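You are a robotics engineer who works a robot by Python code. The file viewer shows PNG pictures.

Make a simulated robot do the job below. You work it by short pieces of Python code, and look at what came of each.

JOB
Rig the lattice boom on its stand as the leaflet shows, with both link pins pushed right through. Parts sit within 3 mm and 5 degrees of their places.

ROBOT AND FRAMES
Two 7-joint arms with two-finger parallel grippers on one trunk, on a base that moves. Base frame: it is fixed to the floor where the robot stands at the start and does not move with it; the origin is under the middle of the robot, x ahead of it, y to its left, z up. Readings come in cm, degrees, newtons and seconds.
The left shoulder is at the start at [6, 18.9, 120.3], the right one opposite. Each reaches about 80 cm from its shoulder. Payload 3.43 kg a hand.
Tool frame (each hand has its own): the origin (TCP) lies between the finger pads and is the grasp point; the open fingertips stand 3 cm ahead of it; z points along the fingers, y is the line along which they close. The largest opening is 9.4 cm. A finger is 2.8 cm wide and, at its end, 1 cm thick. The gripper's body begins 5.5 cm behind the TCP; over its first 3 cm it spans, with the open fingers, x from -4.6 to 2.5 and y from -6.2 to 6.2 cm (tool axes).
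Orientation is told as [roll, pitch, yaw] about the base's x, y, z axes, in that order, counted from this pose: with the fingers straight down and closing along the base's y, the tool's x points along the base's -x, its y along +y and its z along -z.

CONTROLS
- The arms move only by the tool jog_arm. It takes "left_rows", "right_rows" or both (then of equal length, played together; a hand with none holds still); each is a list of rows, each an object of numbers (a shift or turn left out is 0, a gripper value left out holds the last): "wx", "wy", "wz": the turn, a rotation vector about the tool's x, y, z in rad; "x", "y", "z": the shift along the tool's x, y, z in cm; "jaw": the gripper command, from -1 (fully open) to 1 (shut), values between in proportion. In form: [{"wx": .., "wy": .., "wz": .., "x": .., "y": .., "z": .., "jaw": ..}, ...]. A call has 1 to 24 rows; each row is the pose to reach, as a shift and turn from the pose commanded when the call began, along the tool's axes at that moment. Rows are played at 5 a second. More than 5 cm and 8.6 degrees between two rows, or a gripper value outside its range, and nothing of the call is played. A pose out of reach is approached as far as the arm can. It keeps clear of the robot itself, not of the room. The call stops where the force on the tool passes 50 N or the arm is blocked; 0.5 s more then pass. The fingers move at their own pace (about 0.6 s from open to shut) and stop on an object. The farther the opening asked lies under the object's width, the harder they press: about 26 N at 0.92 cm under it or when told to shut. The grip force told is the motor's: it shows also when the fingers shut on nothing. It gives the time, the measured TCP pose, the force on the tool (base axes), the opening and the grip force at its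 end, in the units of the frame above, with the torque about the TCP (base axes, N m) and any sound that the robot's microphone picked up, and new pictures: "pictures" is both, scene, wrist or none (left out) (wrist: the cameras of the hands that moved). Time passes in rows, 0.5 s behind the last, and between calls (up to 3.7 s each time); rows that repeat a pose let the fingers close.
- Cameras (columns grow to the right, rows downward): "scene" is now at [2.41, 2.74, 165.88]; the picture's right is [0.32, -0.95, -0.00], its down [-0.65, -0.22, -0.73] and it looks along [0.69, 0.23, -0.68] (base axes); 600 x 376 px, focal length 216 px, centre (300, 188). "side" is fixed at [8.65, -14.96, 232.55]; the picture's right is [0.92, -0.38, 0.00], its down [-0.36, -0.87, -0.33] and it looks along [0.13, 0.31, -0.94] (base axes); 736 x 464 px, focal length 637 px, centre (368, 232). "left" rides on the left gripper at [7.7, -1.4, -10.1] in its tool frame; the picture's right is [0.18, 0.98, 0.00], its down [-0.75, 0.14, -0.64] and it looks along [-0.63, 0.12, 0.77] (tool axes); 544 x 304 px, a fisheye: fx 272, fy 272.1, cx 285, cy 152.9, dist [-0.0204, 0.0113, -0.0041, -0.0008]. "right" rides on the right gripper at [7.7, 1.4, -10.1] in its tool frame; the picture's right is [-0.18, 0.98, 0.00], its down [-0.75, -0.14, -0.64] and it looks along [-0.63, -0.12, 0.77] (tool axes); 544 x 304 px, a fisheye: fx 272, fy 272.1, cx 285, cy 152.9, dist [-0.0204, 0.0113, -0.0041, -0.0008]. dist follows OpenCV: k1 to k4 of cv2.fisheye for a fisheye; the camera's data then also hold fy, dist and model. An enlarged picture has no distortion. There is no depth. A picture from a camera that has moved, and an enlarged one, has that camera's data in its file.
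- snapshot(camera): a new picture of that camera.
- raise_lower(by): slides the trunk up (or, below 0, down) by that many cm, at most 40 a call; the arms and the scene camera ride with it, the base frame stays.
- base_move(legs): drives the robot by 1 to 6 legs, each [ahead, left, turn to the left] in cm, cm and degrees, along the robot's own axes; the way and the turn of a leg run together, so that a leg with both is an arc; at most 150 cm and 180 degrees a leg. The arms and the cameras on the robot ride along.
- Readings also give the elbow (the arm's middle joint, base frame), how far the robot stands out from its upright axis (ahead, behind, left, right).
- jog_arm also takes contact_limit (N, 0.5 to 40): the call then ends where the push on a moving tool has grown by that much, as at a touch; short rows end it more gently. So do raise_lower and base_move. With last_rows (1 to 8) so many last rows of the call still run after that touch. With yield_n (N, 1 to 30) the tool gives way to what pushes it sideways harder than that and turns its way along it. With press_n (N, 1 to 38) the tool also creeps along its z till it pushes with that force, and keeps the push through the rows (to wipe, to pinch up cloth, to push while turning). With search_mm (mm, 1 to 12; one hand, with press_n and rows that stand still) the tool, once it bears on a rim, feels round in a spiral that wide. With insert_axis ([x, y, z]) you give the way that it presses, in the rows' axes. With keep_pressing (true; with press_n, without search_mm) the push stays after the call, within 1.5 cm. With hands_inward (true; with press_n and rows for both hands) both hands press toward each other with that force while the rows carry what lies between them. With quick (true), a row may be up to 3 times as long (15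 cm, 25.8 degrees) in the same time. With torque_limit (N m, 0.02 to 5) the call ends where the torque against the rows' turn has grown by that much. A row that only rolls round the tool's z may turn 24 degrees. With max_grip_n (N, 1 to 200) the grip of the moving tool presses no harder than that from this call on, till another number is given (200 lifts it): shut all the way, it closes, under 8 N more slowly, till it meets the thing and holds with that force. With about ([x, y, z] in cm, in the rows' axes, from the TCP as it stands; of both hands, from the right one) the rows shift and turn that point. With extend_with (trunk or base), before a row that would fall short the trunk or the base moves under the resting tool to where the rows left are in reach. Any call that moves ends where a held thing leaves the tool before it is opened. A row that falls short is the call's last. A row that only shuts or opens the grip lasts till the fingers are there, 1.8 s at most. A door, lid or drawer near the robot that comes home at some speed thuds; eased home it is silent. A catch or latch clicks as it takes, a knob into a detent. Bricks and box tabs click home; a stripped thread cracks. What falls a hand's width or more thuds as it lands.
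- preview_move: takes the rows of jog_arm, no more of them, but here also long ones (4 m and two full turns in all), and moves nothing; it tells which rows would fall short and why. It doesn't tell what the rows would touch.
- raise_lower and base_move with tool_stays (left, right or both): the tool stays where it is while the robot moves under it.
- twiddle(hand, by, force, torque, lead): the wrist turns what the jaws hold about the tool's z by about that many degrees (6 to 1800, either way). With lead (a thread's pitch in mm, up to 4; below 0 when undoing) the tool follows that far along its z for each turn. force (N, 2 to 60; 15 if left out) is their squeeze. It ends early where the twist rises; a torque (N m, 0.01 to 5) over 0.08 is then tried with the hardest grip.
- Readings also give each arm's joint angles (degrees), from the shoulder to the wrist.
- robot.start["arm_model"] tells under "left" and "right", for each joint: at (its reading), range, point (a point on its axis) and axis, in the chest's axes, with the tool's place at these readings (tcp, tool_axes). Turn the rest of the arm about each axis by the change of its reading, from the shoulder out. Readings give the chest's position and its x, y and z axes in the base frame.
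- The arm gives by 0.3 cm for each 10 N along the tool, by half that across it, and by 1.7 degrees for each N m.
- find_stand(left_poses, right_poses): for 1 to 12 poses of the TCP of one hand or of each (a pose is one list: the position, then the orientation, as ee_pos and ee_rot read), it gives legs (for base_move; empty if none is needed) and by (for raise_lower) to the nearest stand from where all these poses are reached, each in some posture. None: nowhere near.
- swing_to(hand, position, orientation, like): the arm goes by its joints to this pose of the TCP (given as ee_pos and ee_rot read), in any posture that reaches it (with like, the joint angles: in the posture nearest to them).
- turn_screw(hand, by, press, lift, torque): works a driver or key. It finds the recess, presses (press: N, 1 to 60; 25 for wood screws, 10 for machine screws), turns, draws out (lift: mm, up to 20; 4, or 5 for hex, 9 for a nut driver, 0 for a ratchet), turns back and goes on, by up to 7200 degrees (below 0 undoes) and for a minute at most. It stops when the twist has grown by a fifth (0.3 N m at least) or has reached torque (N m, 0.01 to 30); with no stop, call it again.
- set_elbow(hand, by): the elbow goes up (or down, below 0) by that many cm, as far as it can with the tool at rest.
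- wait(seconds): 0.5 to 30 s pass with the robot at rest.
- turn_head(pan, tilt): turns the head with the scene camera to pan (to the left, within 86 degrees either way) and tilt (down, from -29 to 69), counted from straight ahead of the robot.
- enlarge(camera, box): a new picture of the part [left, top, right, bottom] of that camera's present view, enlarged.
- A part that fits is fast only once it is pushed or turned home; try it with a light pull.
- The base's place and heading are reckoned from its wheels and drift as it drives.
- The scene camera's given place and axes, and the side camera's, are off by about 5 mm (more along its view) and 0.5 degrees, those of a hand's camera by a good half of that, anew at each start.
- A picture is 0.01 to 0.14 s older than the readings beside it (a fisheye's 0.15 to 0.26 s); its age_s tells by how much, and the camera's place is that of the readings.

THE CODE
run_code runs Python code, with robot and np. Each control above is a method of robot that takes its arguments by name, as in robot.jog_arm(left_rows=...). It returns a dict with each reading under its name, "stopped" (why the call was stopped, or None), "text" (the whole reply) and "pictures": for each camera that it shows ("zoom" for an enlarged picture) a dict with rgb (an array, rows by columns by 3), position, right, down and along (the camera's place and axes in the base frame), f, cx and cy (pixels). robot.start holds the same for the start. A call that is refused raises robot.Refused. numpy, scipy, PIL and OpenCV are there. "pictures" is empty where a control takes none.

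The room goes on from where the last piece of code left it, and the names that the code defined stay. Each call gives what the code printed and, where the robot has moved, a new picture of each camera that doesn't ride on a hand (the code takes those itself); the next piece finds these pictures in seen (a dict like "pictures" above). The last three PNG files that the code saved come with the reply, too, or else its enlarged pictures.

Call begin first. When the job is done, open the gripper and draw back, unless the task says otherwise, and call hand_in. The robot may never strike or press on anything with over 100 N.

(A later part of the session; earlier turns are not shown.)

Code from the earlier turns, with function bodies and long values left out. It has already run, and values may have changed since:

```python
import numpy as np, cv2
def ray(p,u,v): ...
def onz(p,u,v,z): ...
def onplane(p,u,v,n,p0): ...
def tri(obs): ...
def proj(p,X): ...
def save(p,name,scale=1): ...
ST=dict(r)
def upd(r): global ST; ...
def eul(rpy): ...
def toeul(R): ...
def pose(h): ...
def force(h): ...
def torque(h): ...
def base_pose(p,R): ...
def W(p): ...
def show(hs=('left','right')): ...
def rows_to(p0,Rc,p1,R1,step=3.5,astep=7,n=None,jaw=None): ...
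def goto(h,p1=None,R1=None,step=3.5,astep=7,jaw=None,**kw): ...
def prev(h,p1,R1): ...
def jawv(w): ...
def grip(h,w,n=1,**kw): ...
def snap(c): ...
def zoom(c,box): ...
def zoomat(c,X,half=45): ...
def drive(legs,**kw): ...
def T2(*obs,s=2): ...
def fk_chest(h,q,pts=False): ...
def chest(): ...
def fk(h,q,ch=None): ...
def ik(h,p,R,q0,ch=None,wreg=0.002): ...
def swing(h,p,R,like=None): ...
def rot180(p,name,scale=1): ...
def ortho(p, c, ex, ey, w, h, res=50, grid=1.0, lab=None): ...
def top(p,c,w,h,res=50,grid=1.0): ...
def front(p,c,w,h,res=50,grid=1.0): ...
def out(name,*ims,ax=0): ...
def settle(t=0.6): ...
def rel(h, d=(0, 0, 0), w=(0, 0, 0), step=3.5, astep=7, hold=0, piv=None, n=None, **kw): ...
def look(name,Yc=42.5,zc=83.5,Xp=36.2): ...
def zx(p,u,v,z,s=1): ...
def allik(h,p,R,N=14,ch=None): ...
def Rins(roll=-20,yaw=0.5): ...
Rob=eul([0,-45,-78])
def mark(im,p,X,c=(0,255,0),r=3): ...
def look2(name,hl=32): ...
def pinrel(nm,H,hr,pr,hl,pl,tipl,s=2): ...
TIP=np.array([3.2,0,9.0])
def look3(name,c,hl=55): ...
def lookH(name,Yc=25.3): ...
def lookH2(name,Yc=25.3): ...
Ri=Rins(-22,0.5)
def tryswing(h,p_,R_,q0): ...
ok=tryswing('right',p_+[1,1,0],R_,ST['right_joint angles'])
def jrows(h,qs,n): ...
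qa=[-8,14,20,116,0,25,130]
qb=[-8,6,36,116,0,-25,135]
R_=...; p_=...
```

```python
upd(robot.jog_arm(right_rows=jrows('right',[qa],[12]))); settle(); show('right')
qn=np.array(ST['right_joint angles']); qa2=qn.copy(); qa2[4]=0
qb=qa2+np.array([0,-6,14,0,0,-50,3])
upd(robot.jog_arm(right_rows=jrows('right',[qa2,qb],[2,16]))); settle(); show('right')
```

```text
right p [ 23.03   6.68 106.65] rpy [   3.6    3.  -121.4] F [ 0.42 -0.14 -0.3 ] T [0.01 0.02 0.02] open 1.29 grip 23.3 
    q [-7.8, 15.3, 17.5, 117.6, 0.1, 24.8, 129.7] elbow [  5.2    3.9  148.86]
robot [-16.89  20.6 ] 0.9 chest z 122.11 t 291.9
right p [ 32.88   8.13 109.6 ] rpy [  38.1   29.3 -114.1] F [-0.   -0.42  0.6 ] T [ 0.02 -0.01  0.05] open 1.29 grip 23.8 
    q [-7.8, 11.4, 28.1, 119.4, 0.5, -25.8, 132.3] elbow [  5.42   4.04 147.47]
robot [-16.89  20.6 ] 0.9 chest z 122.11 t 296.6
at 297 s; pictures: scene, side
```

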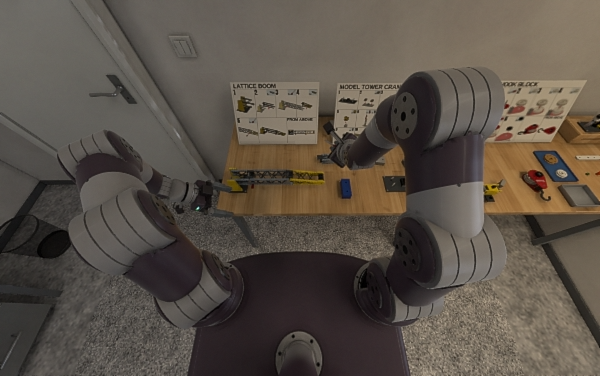

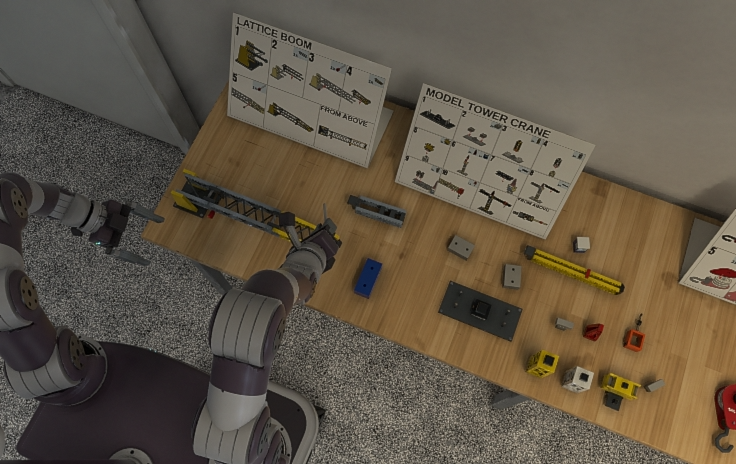

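```python
Ri=Rins(-25,0.5)
prev('right',np.array([26,18.6,100.]),Ri)
goto('right',[26,18.6,100],Ri,step=2,astep=4); show('right')
prev('right',np.array([31.7,24.4,90])-Ri@np.array([3.3,0,9.2]),Ri)
goto('left',[25,46,86],Rob,step=2); settle(); show()
```

```text
every row is in reach
right p [26.09 18.45 99.99] rpy [  47.8   55.6 -137.1] F [ 0.35 -0.35 -0.5 ] T [0.   0.01 0.01] open 1.29 grip 23.5 
    q [-47.8, 34.4, 44.8, 104.9, 57.2, -69.9, 157.0] elbow [  6.34  20.42 134.89]
robot [-16.89  20.6 ] 0.9 chest z 122.32 t 299.1
every row is in reach
left p [25.32 46.05 85.95] rpy [  0.4 -45.1 -78.2] F [-0.21 -0.07 -0.7 ] T [-0.01  0.03 -0.02] open 9.42 grip 0.2 
    q [31.6, 52.7, 49.6, 60.2, -123.4, -53.0, 20.2] elbow [ 12.37  53.99 125.34]
right p [26.03 18.46 99.91] rpy [  47.8   55.6 -137. ] F [-0.49  0.21 -0.4 ] T [-0.04  0.01  0.  ] open 1.29 grip 23.7 
    q [-47.8, 34.5, 44.8, 104.8, 57.2, -69.9, 156.9] elbow [  6.34  20.42 134.89]
robot [-16.89  20.6 ] 0.9 chest z 122.31 t 301.3
at 301 s; pictures: scene, side
```

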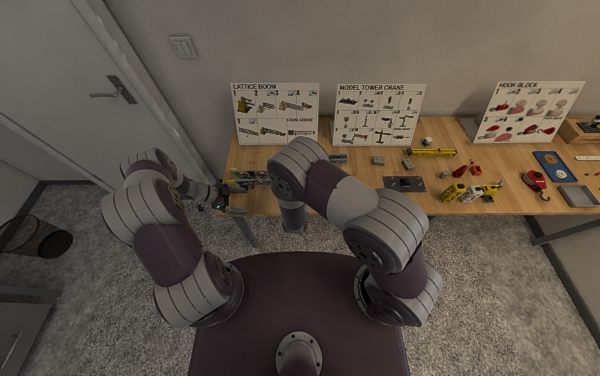

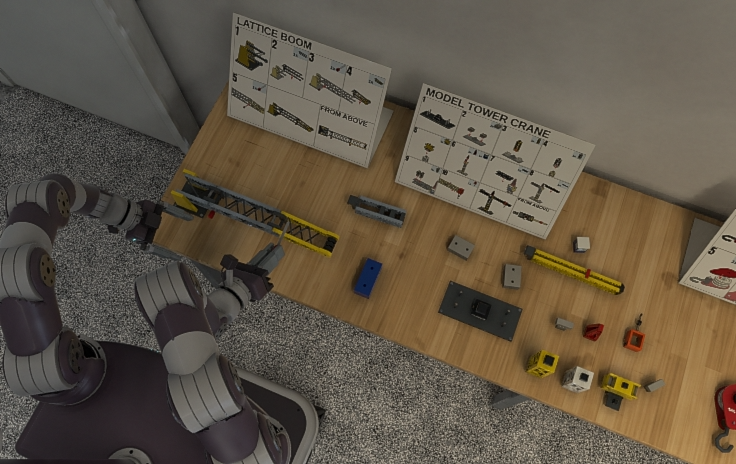

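```python
TIP=np.array([3.3,0,9.2])
goto('right',np.array([32.5,24.4,90])-Ri@TIP,Ri,step=2); show('right')
goto('right',np.array([33.4,24.4,81.1])-Ri@TIP,Ri,step=1.5); settle(); show()
TIP=np.array([3.2,0,9.0])
look2('j1',50)
```

```text
right p [22.73 24.84 90.99] rpy [  47.7   55.1 -137.2] F [0.28 0.85 0.5 ] T [ 0.04 -0.01  0.03] open 1.29 grip 23.5 
    q [-60.5, 56.8, 39.6, 87.4, 70.2, -68.8, 156.7] elbow [  3.26  26.42 126.2 ]
robot [-16.89  20.6 ] 0.9 chest z 122.63 t 302.9
left p [25.32 46.05 85.95] rpy [  0.4 -45.1 -78.2] F [-0.42  0.28 -0.5 ] T [-0.01  0.   -0.03] open 9.42 grip 0.0 
    q [31.5, 53.1, 49.5, 59.9, -123.3, -53.0, 20.2] elbow [ 12.25  54.05 125.27]
right p [23.76 24.72 81.84] rpy [  47.7   55.1 -137.2] F [-0.42 -0.99 -0.5 ] T [ 0.01  0.01 -0.01] open 1.29 grip 23.9 
    q [-58.9, 76.4, 36.8, 69.7, 69.0, -68.5, 155.9] elbow [  4.11  26.4  116.55]
robot [-16.89  20.6 ] 0.9 chest z 122.63 t 305.2
at 305 s; pictures: scene, side, a.png, b.png
```

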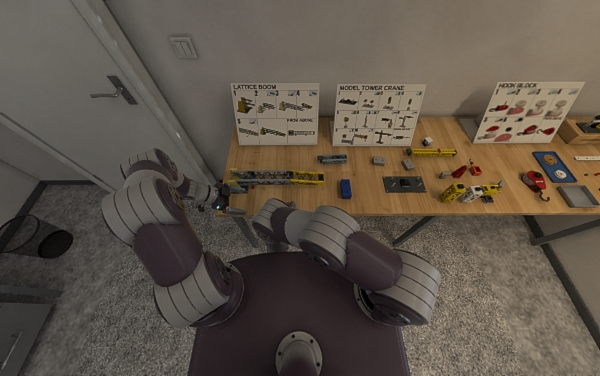

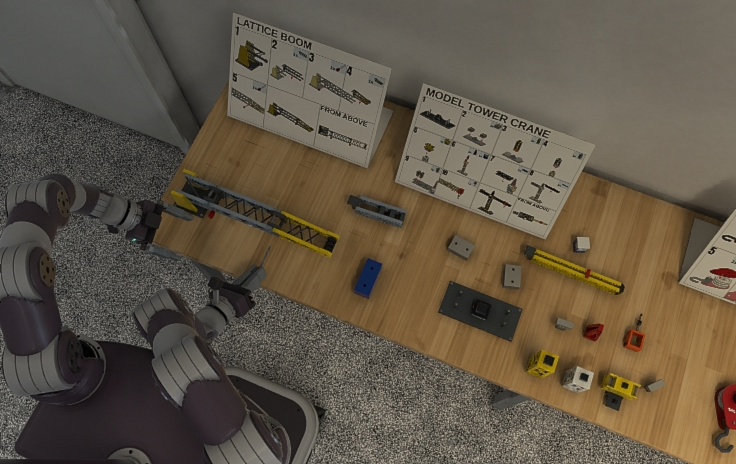

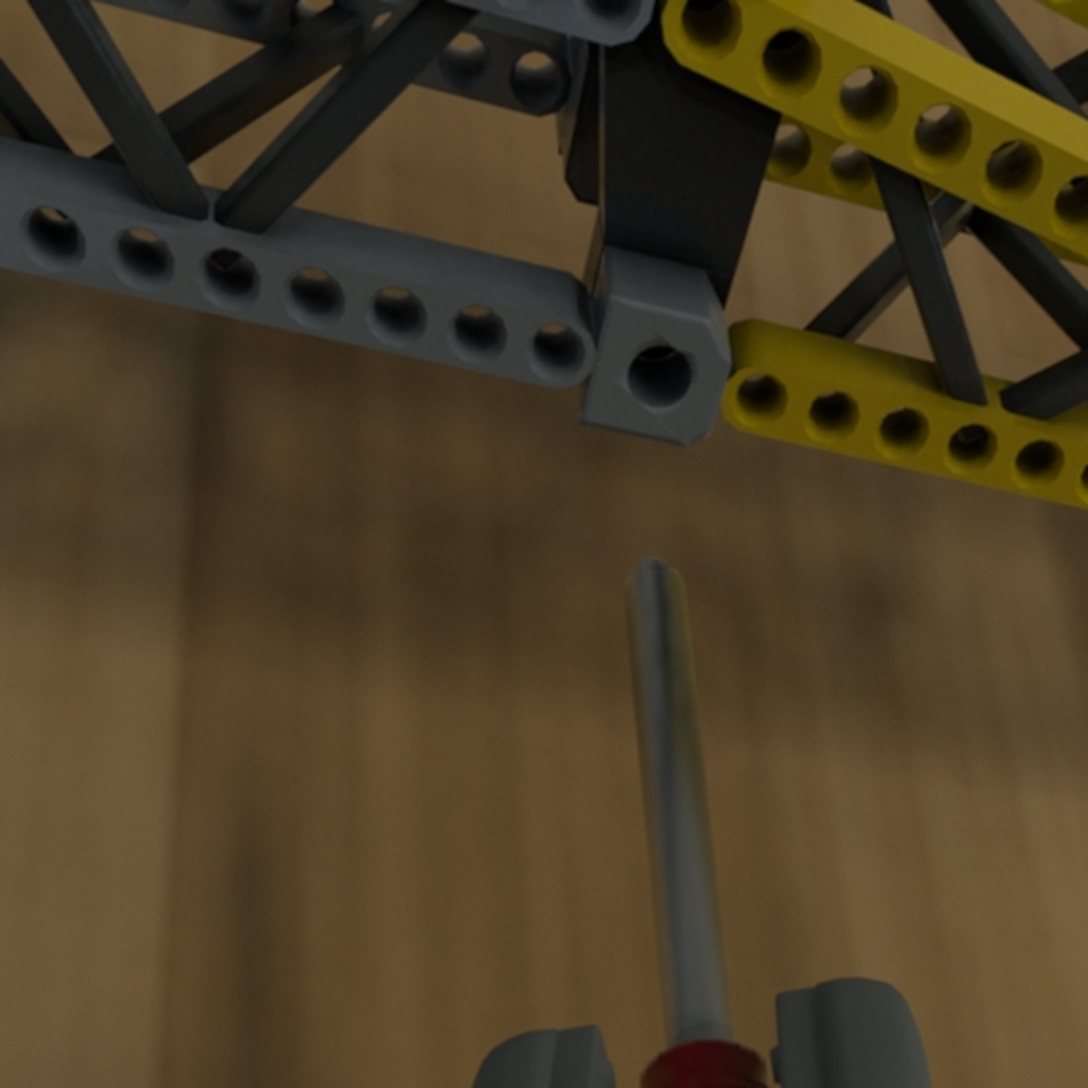

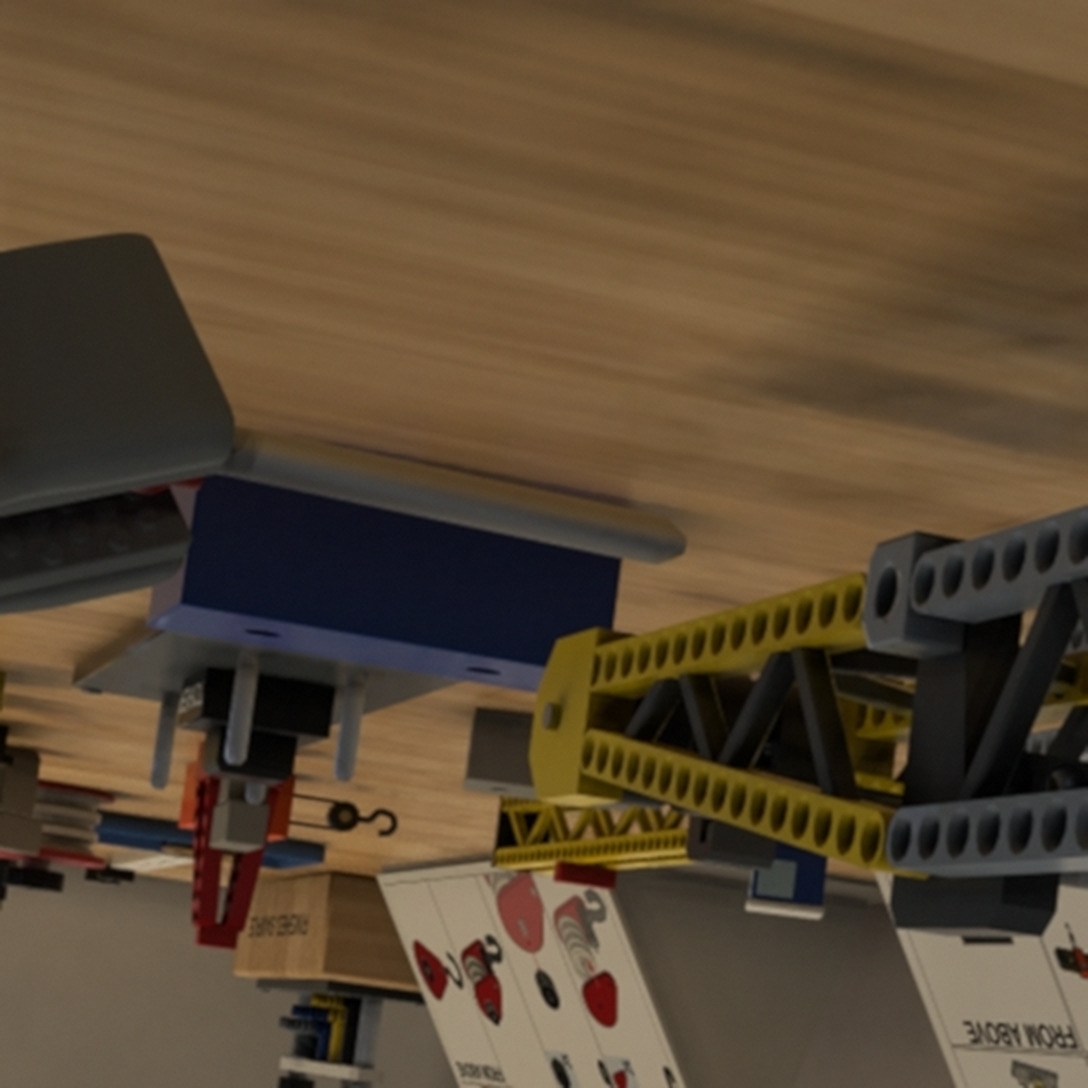

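```python
H2=np.array([35.75,24.62,81.02])
tip,a=pinrel('j1',H2,(660,374),[(654,585),(699,1038)],(886,590),[(245,451),(657,536)],(686,543))
dyaw=0.4-np.degrees(np.arctan2(a[1],a[0])); dp=np.degrees(np.arcsin(a[2]))
d=H2-tip; print(d,dyaw,dp)
rel('right',[0,d[1]-0.02,d[2]],[0,dp,dyaw],piv=TIP,n=2)
rel('right',[d[0]-0.55,0.02,0],step=0.5); settle(); show('right')
look2('j2',45)
```

```text
r cam offset [-0.2   0.32 -0.44]
l cam offset [-0.49 -0.22  0.01]
axis yaw 1.00 pitch(up) 0.90 tip-H [-2.86  0.24 -0.06] axis at face -H [ 0.    0.29 -0.01]
[ 2.86 -0.24  0.06] -0.6049014910158147 0.8967290838375052
right p [26.02 24.58 81.97] rpy [  47.3   54.7 -138.6] F [ 0.35  0.21 -0.6 ] T [ 0.02  0.01 -0.02] open 1.29 grip 23.3 
    q [-55.4, 76.4, 35.7, 68.5, 67.2, -67.2, 153.3] elbow [  5.57  25.3  117.38]
robot [-16.89  20.6 ] 0.9 chest z 122.63 t 307.8
at 308 s; pictures: scene, side, a.png, b.png
```

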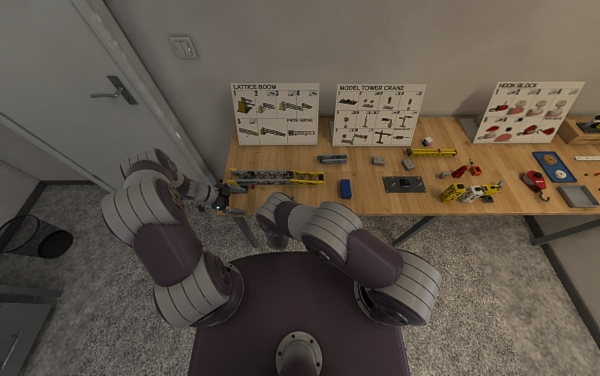

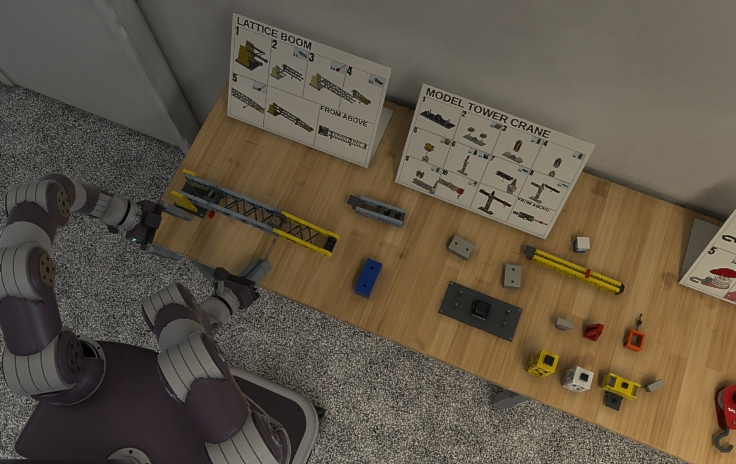

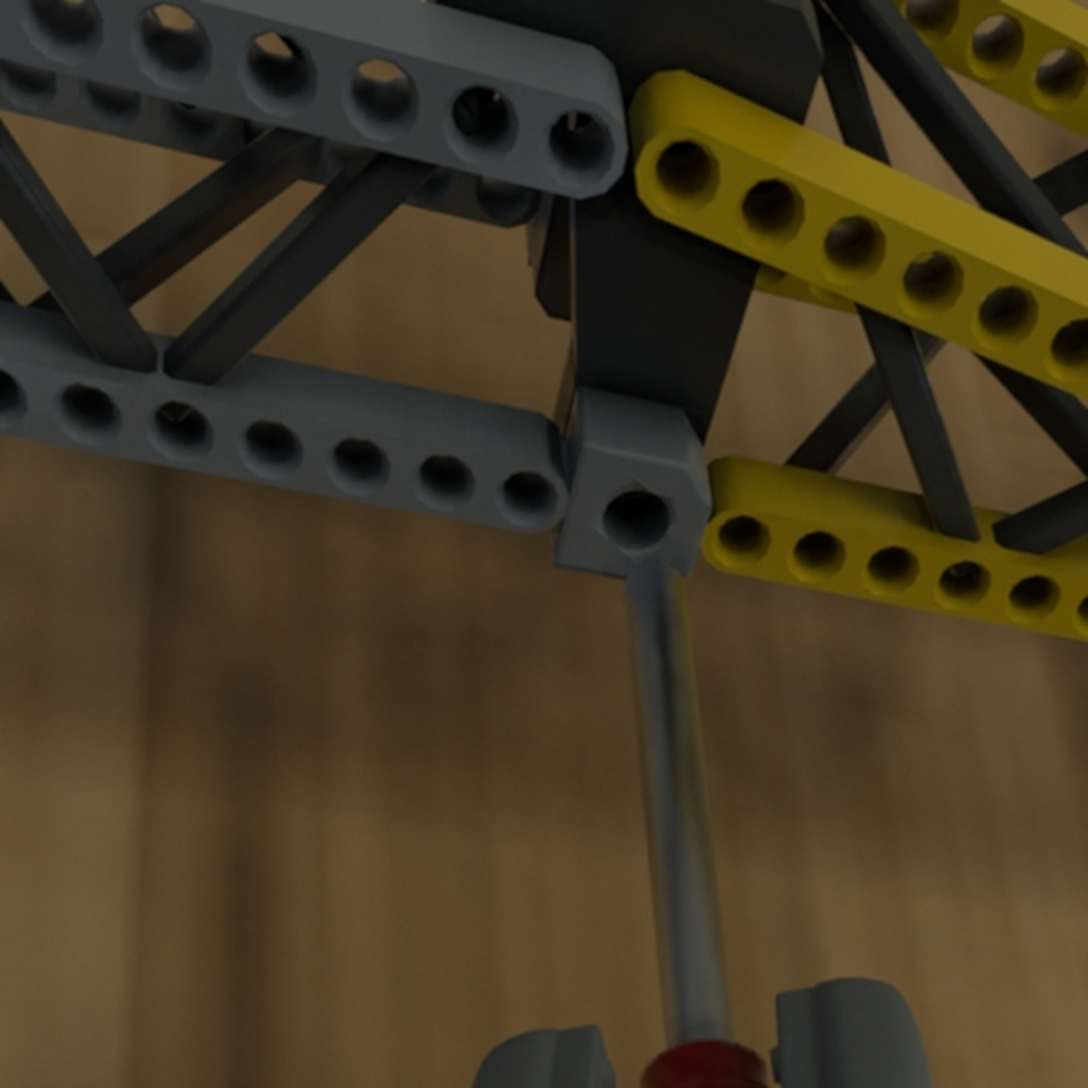

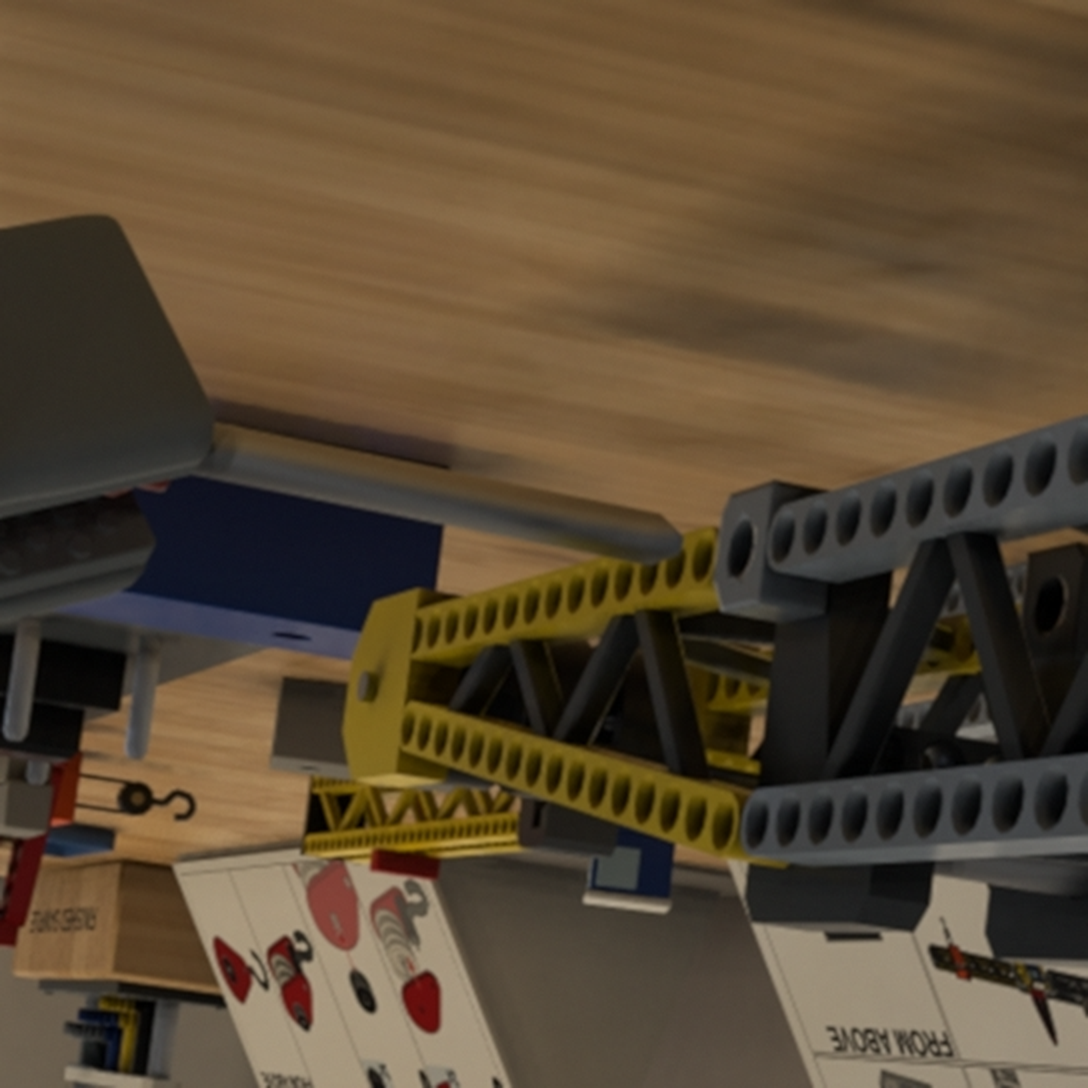

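```python
tip,a=pinrel('j2',H2,(636,519),[(654,585),(699,1038)],(741,547),[(225,448),(652,536)],(682,542))
d=H2-tip
rel('right',[d[0]-0.2,d[1],d[2]],n=3); settle(); show('right')
look2('j3',45)
```

```text
r cam offset [-0.2   0.23 -0.35]
l cam offset [-0.5  -0.23  0.01]
axis yaw 0.48 pitch(up) 0.86 tip-H [-0.69 -0.1   0.05] axis at face -H [ 0.   -0.1   0.06]
right p [26.62 24.7  81.99] rpy [  47.3   54.7 -138.6] F [ 0.35 -0.49 -0.1 ] T [ 0.03 -0.    0.02] open 1.29 grip 23.4 
    q [-54.7, 76.9, 35.2, 67.7, 66.8, -66.9, 152.5] elbow [  5.85  25.12 116.98]
robot [-16.89  20.6 ] 0.9 chest z 122.63 t 309.3
at 309 s; pictures: scene, side, a.png, b.png
```

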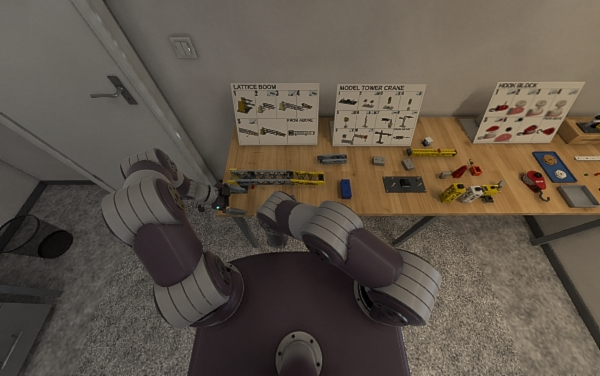

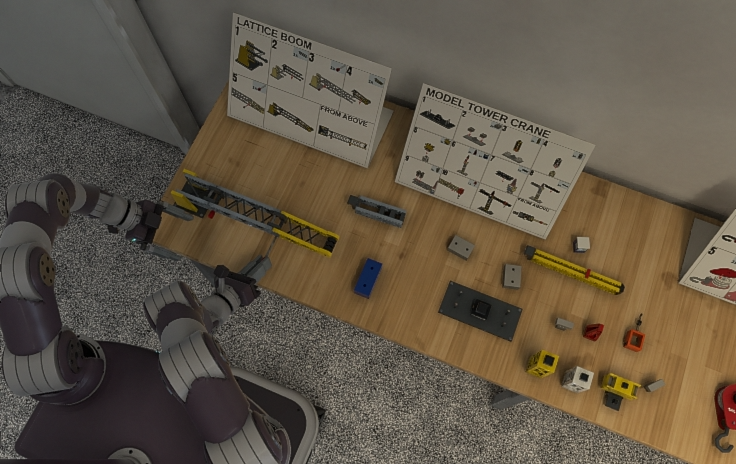

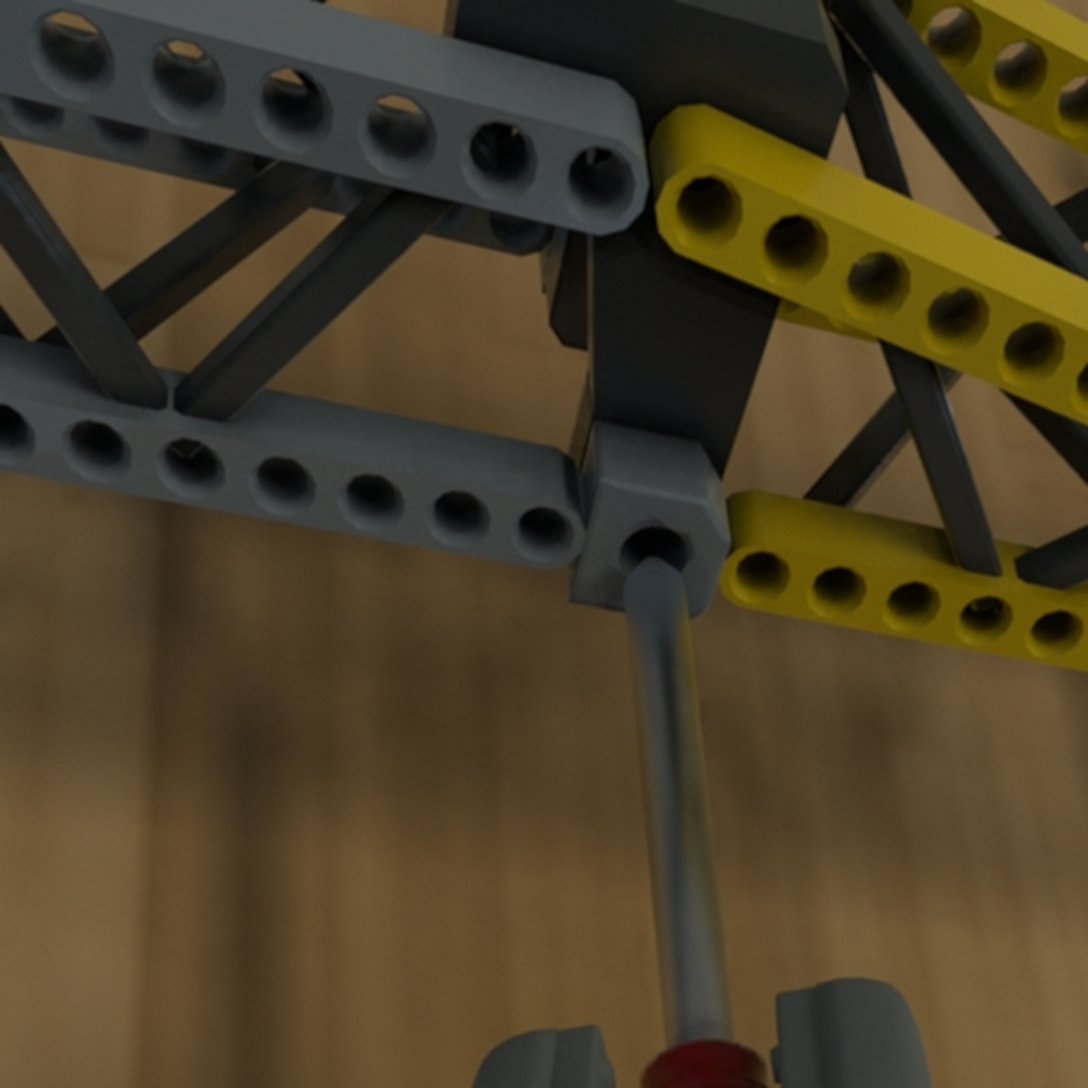

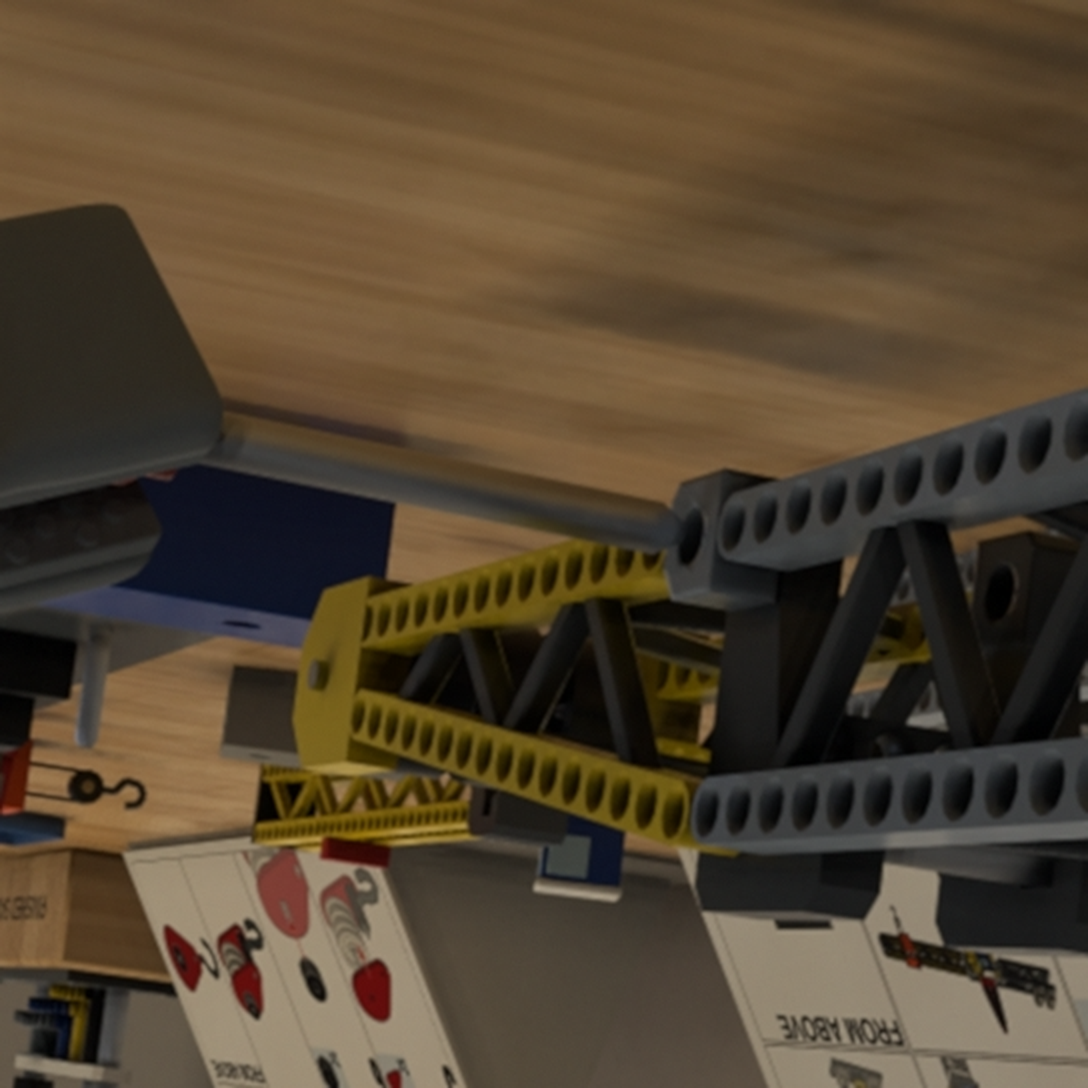

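```python
rel('right',[0,-0.03,0],[0,0.5,0],piv=TIP,n=1)
x0=pose('right')[0][0]
for i in range(5):
    r=rel('right',[1.0,0.005,0],step=0.125,contact_limit=6,hold=4)
    F=force('right'); print(i,round(pose('right')[0][0]-x0,2),F,torque('right'))
    if r['stopped']: break
    if np.hypot(F[1],F[2])>1.5: rel('right',[0,0.02*F[1],0.02*F[2]],n=1)
settle(); show('right')
look3('j4',[35,24.6,81.5])
```

```text
0 1.03 [-0.42 -0.71 -0.3 ] [-0.   -0.03  0.  ]
1 2.05 [-0.49 -0.07 -0.5 ] [ 0.    0.01 -0.04]
2 3.08 [-0.64  0.78 -0.9 ] [-0.03  0.1   0.03]
3 4.04 [-0.21  0.07 -0.9 ] [ 0.04  0.02 -0.02]
4 5.15 [ 0.21  1.63 -0.7 ] [0.   0.08 0.04]
right p [31.69 24.71 82.09] rpy [  46.5   54.2 -139.1] F [ 0.92  1.48 -1.5 ] T [0.01 0.04 0.05] open 1.29 grip 23.3 
    q [-47.9, 78.8, 31.8, 63.3, 62.5, -63.4, 146.5] elbow [  8.91  23.62 117.02]
robot [-16.89  20.6 ] 0.9 chest z 122.63 t 324.8
at 325 s; pictures: scene, side, a.png
```

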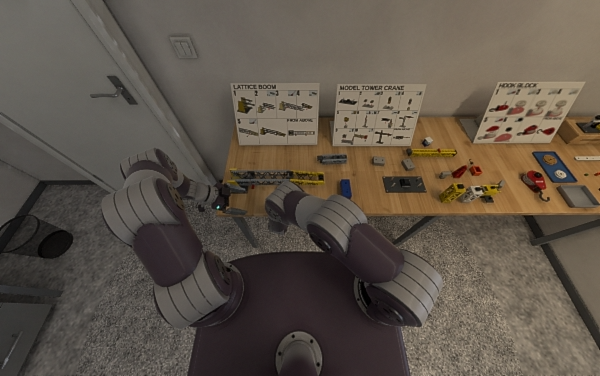

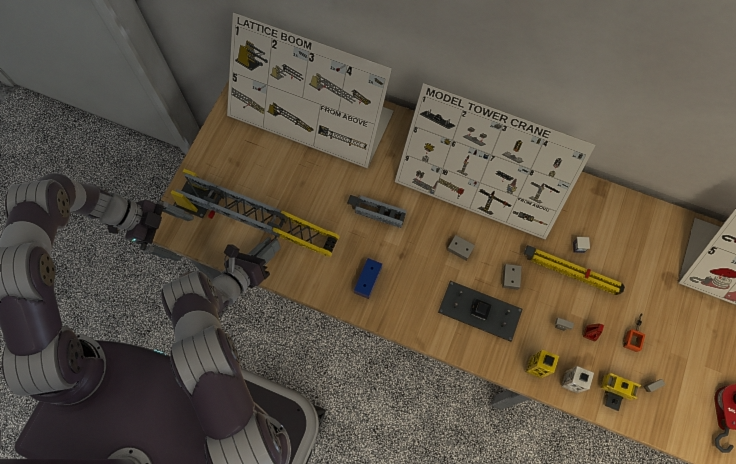

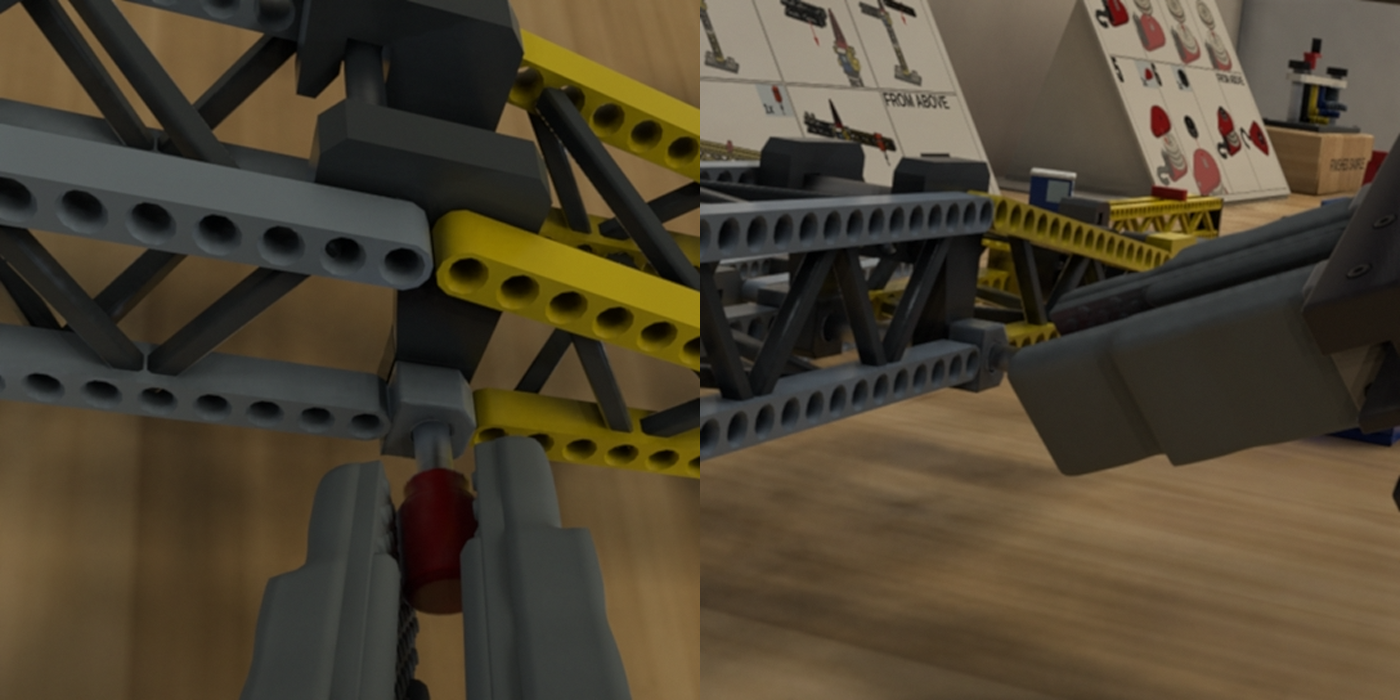

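```python
rel('right',[0,0.03,-0.03],n=1)
r=rel('right',[0.9,0,0],step=0.1,contact_limit=4,hold=2); show('right')
if not r['stopped']:
    r=rel('right',[0.5,0,0],step=0.03,contact_limit=3.5,hold=3)
settle(); show('right')
look3('j5',[35,24.6,81.5])
```

```text
right p [32.51 24.73 82.02] rpy [  46.5   54.2 -139.1] F [-0.07  0.21 -0.2 ] T [-0.01  0.03  0.08] open 1.29 grip 23.8 
    q [-46.9, 79.4, 31.0, 62.2, 62.0, -62.7, 145.4] elbow [  9.39  23.21 116.91]
robot [-16.89  20.6 ] 0.9 chest z 122.63 t 327.8
STOPPED: stopped in row 7 (right hand): the force on the tool changed by as much as was asked; the commanded pose now lies on the row's line, as far along as the tool got
right p [32.43 24.76 81.85] rpy [  46.9   54.3 -139. ] F [ 0.64 -1.63  3.3 ] T [-0.03 -0.06 -0.07] open 1.29 grip 23.6 
    q [-47.0, 80.2, 30.6, 61.4, 62.5, -62.8, 144.9] elbow [  9.24  23.03 116.32]
robot [-16.89  20.6 ] 0.9 chest z 122.61 t 330.4
at 330 s; pictures: scene, side, a.png
```

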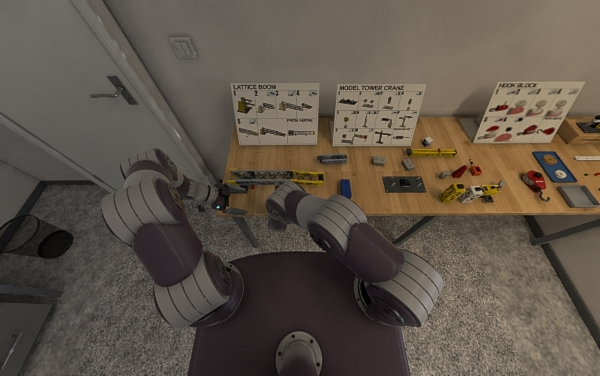

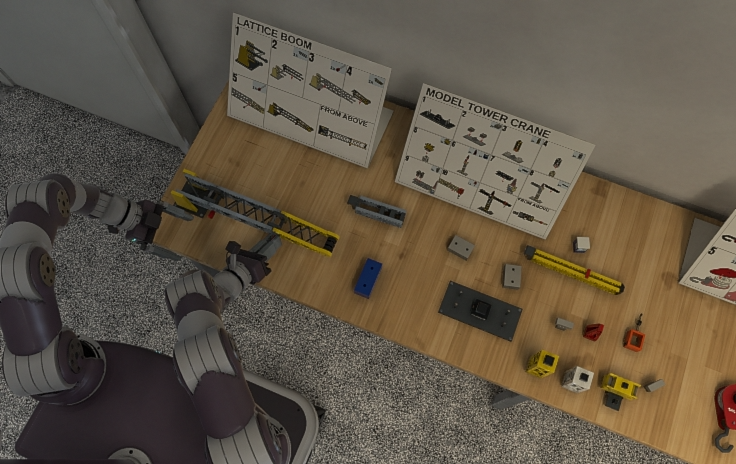

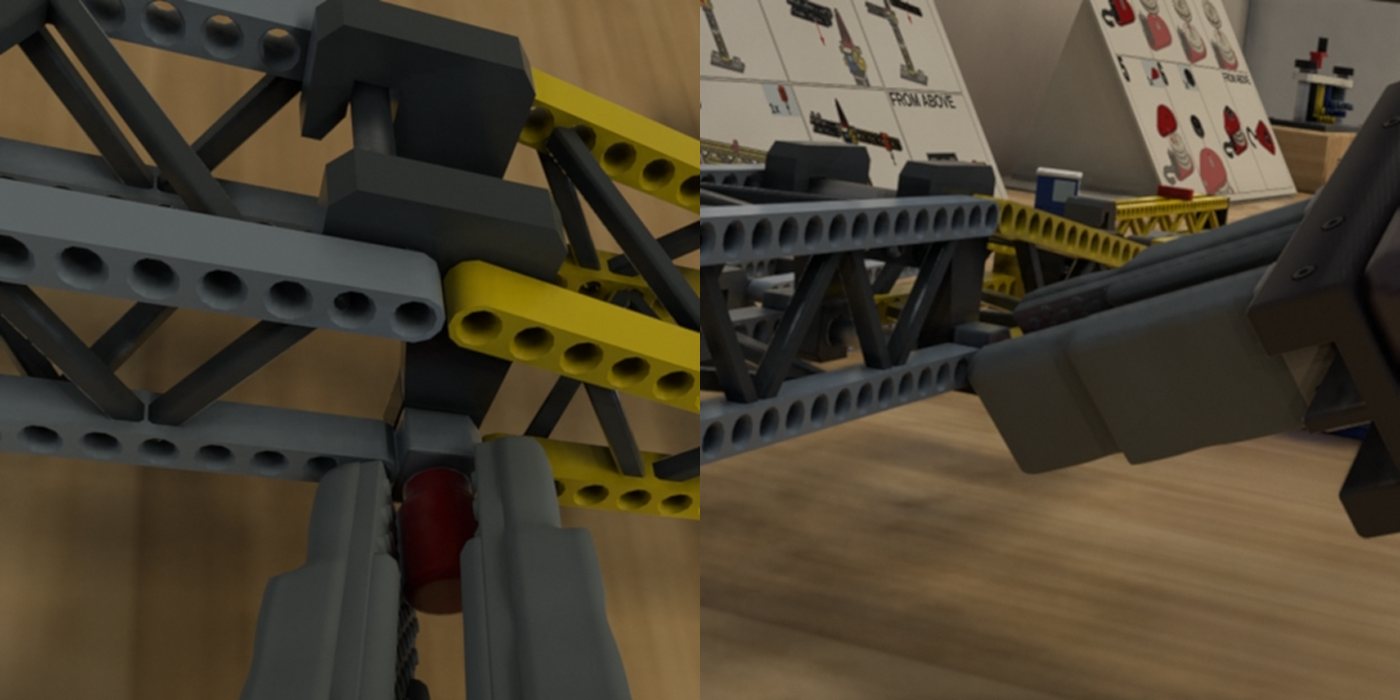

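```python
rel('right',[0,-0.04,0.08],n=1,hold=3); show('right')
r=rel('right',[0.6,0,0],step=0.06,contact_limit=4.5,hold=3); settle(); show('right')
look3('j6',[35,24.6,81.5])
```

```text
right p [32.41 24.74 81.94] rpy [  46.5   54.3 -139.1] F [-0.28  0.28  0.1 ] T [ 0.04  0.01 -0.02] open 1.29 grip 23.6 
    q [-46.9, 79.6, 30.9, 61.9, 62.1, -62.6, 145.1] elbow [  8.92  23.41 116.5 ]
robot [-16.89  20.6 ] 0.9 chest z 122.6 t 331.2
STOPPED: stopped in row 9 (right hand): the force on the tool changed by as much as was asked; the commanded pose now lies on the row's line, as far along as the tool got
right p [32.61 24.68 81.98] rpy [  46.8   54.3 -139.1] F [-2.69 -0.71  2.  ] T [ 0.02 -0.02  0.03] open 1.29 grip 23.6 
    q [-46.6, 79.7, 30.9, 61.7, 61.8, -62.6, 145.1] elbow [  8.97  23.34 116.56]
robot [-16.89  20.6 ] 0.9 chest z 122.63 t 334.1
at 334 s; pictures: scene, side, a.png
```

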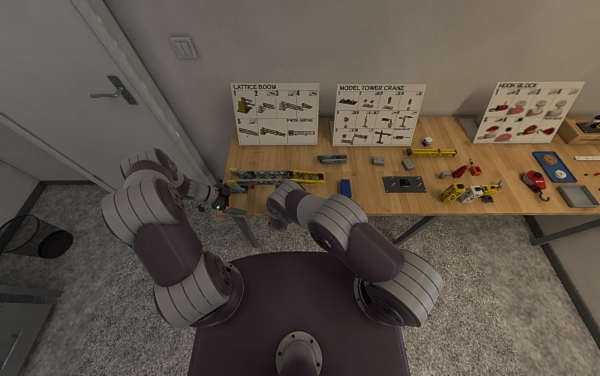

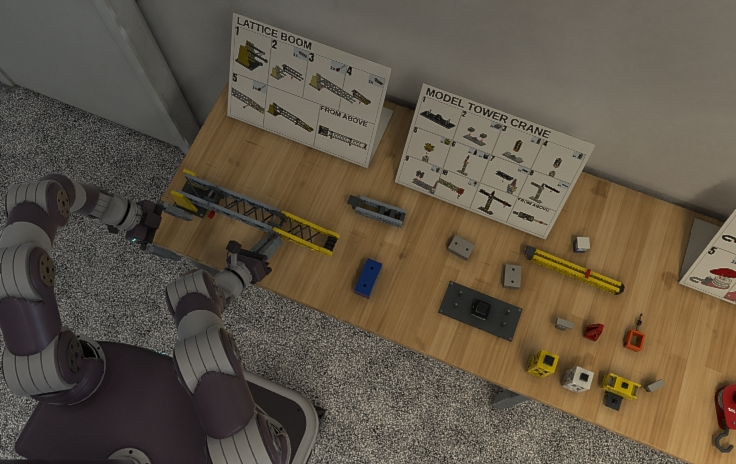

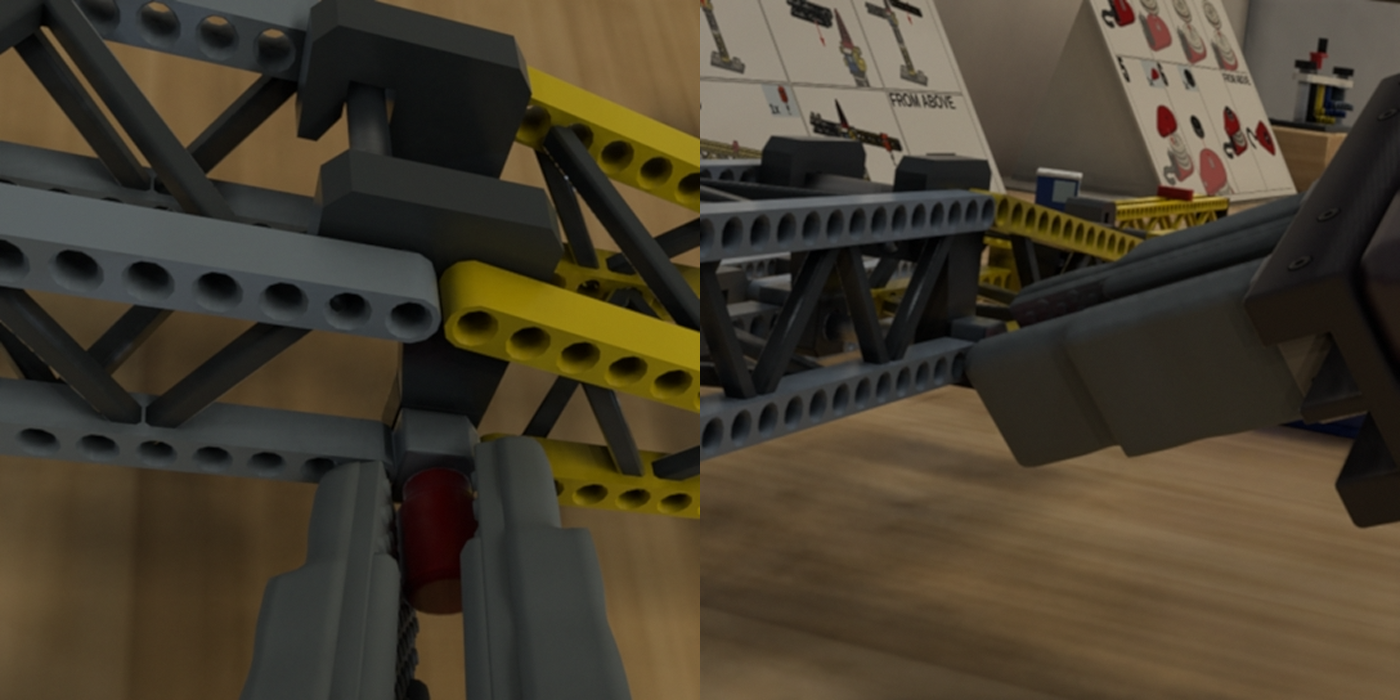

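```python
rel('right',[-0.08,0,0.03],n=1,hold=2); show('right')
upd(robot.jog_arm(right_rows=[{'jaw':jawv(w)} for w in (0.8,1.3,1.8,2.4,2.8)])); 
rel('right',[-3.5,0,0],step=0.5); settle(); show('right')
look3('j7',[35.5,24.6,81.3],25)
```

```text
right p [32.58 24.69 81.99] rpy [  46.6   54.2 -139. ] F [-1.7   0.42 -0.5 ] T [0.05 0.02 0.03] open 1.29 grip 23.4 
    q [-46.7, 79.6, 31.0, 61.8, 61.9, -62.6, 145.1] elbow [  8.97  23.34 116.56]
robot [-16.89  20.6 ] 0.9 chest z 122.63 t 334.8
right p [29.29 24.61 82.14] rpy [  46.6   54.5 -139.5] F [0.99 0.14 1.3 ] T [-0.   -0.03 -0.01] open 2.84 grip 0.1 
    q [-50.9, 77.2, 34.2, 65.1, 64.8, -64.9, 149.1] elbow [  7.21  24.34 117.39]
robot [-16.89  20.6 ] 0.9 chest z 122.63 t 338.8
at 339 s; pictures: scene, side, a.png
```

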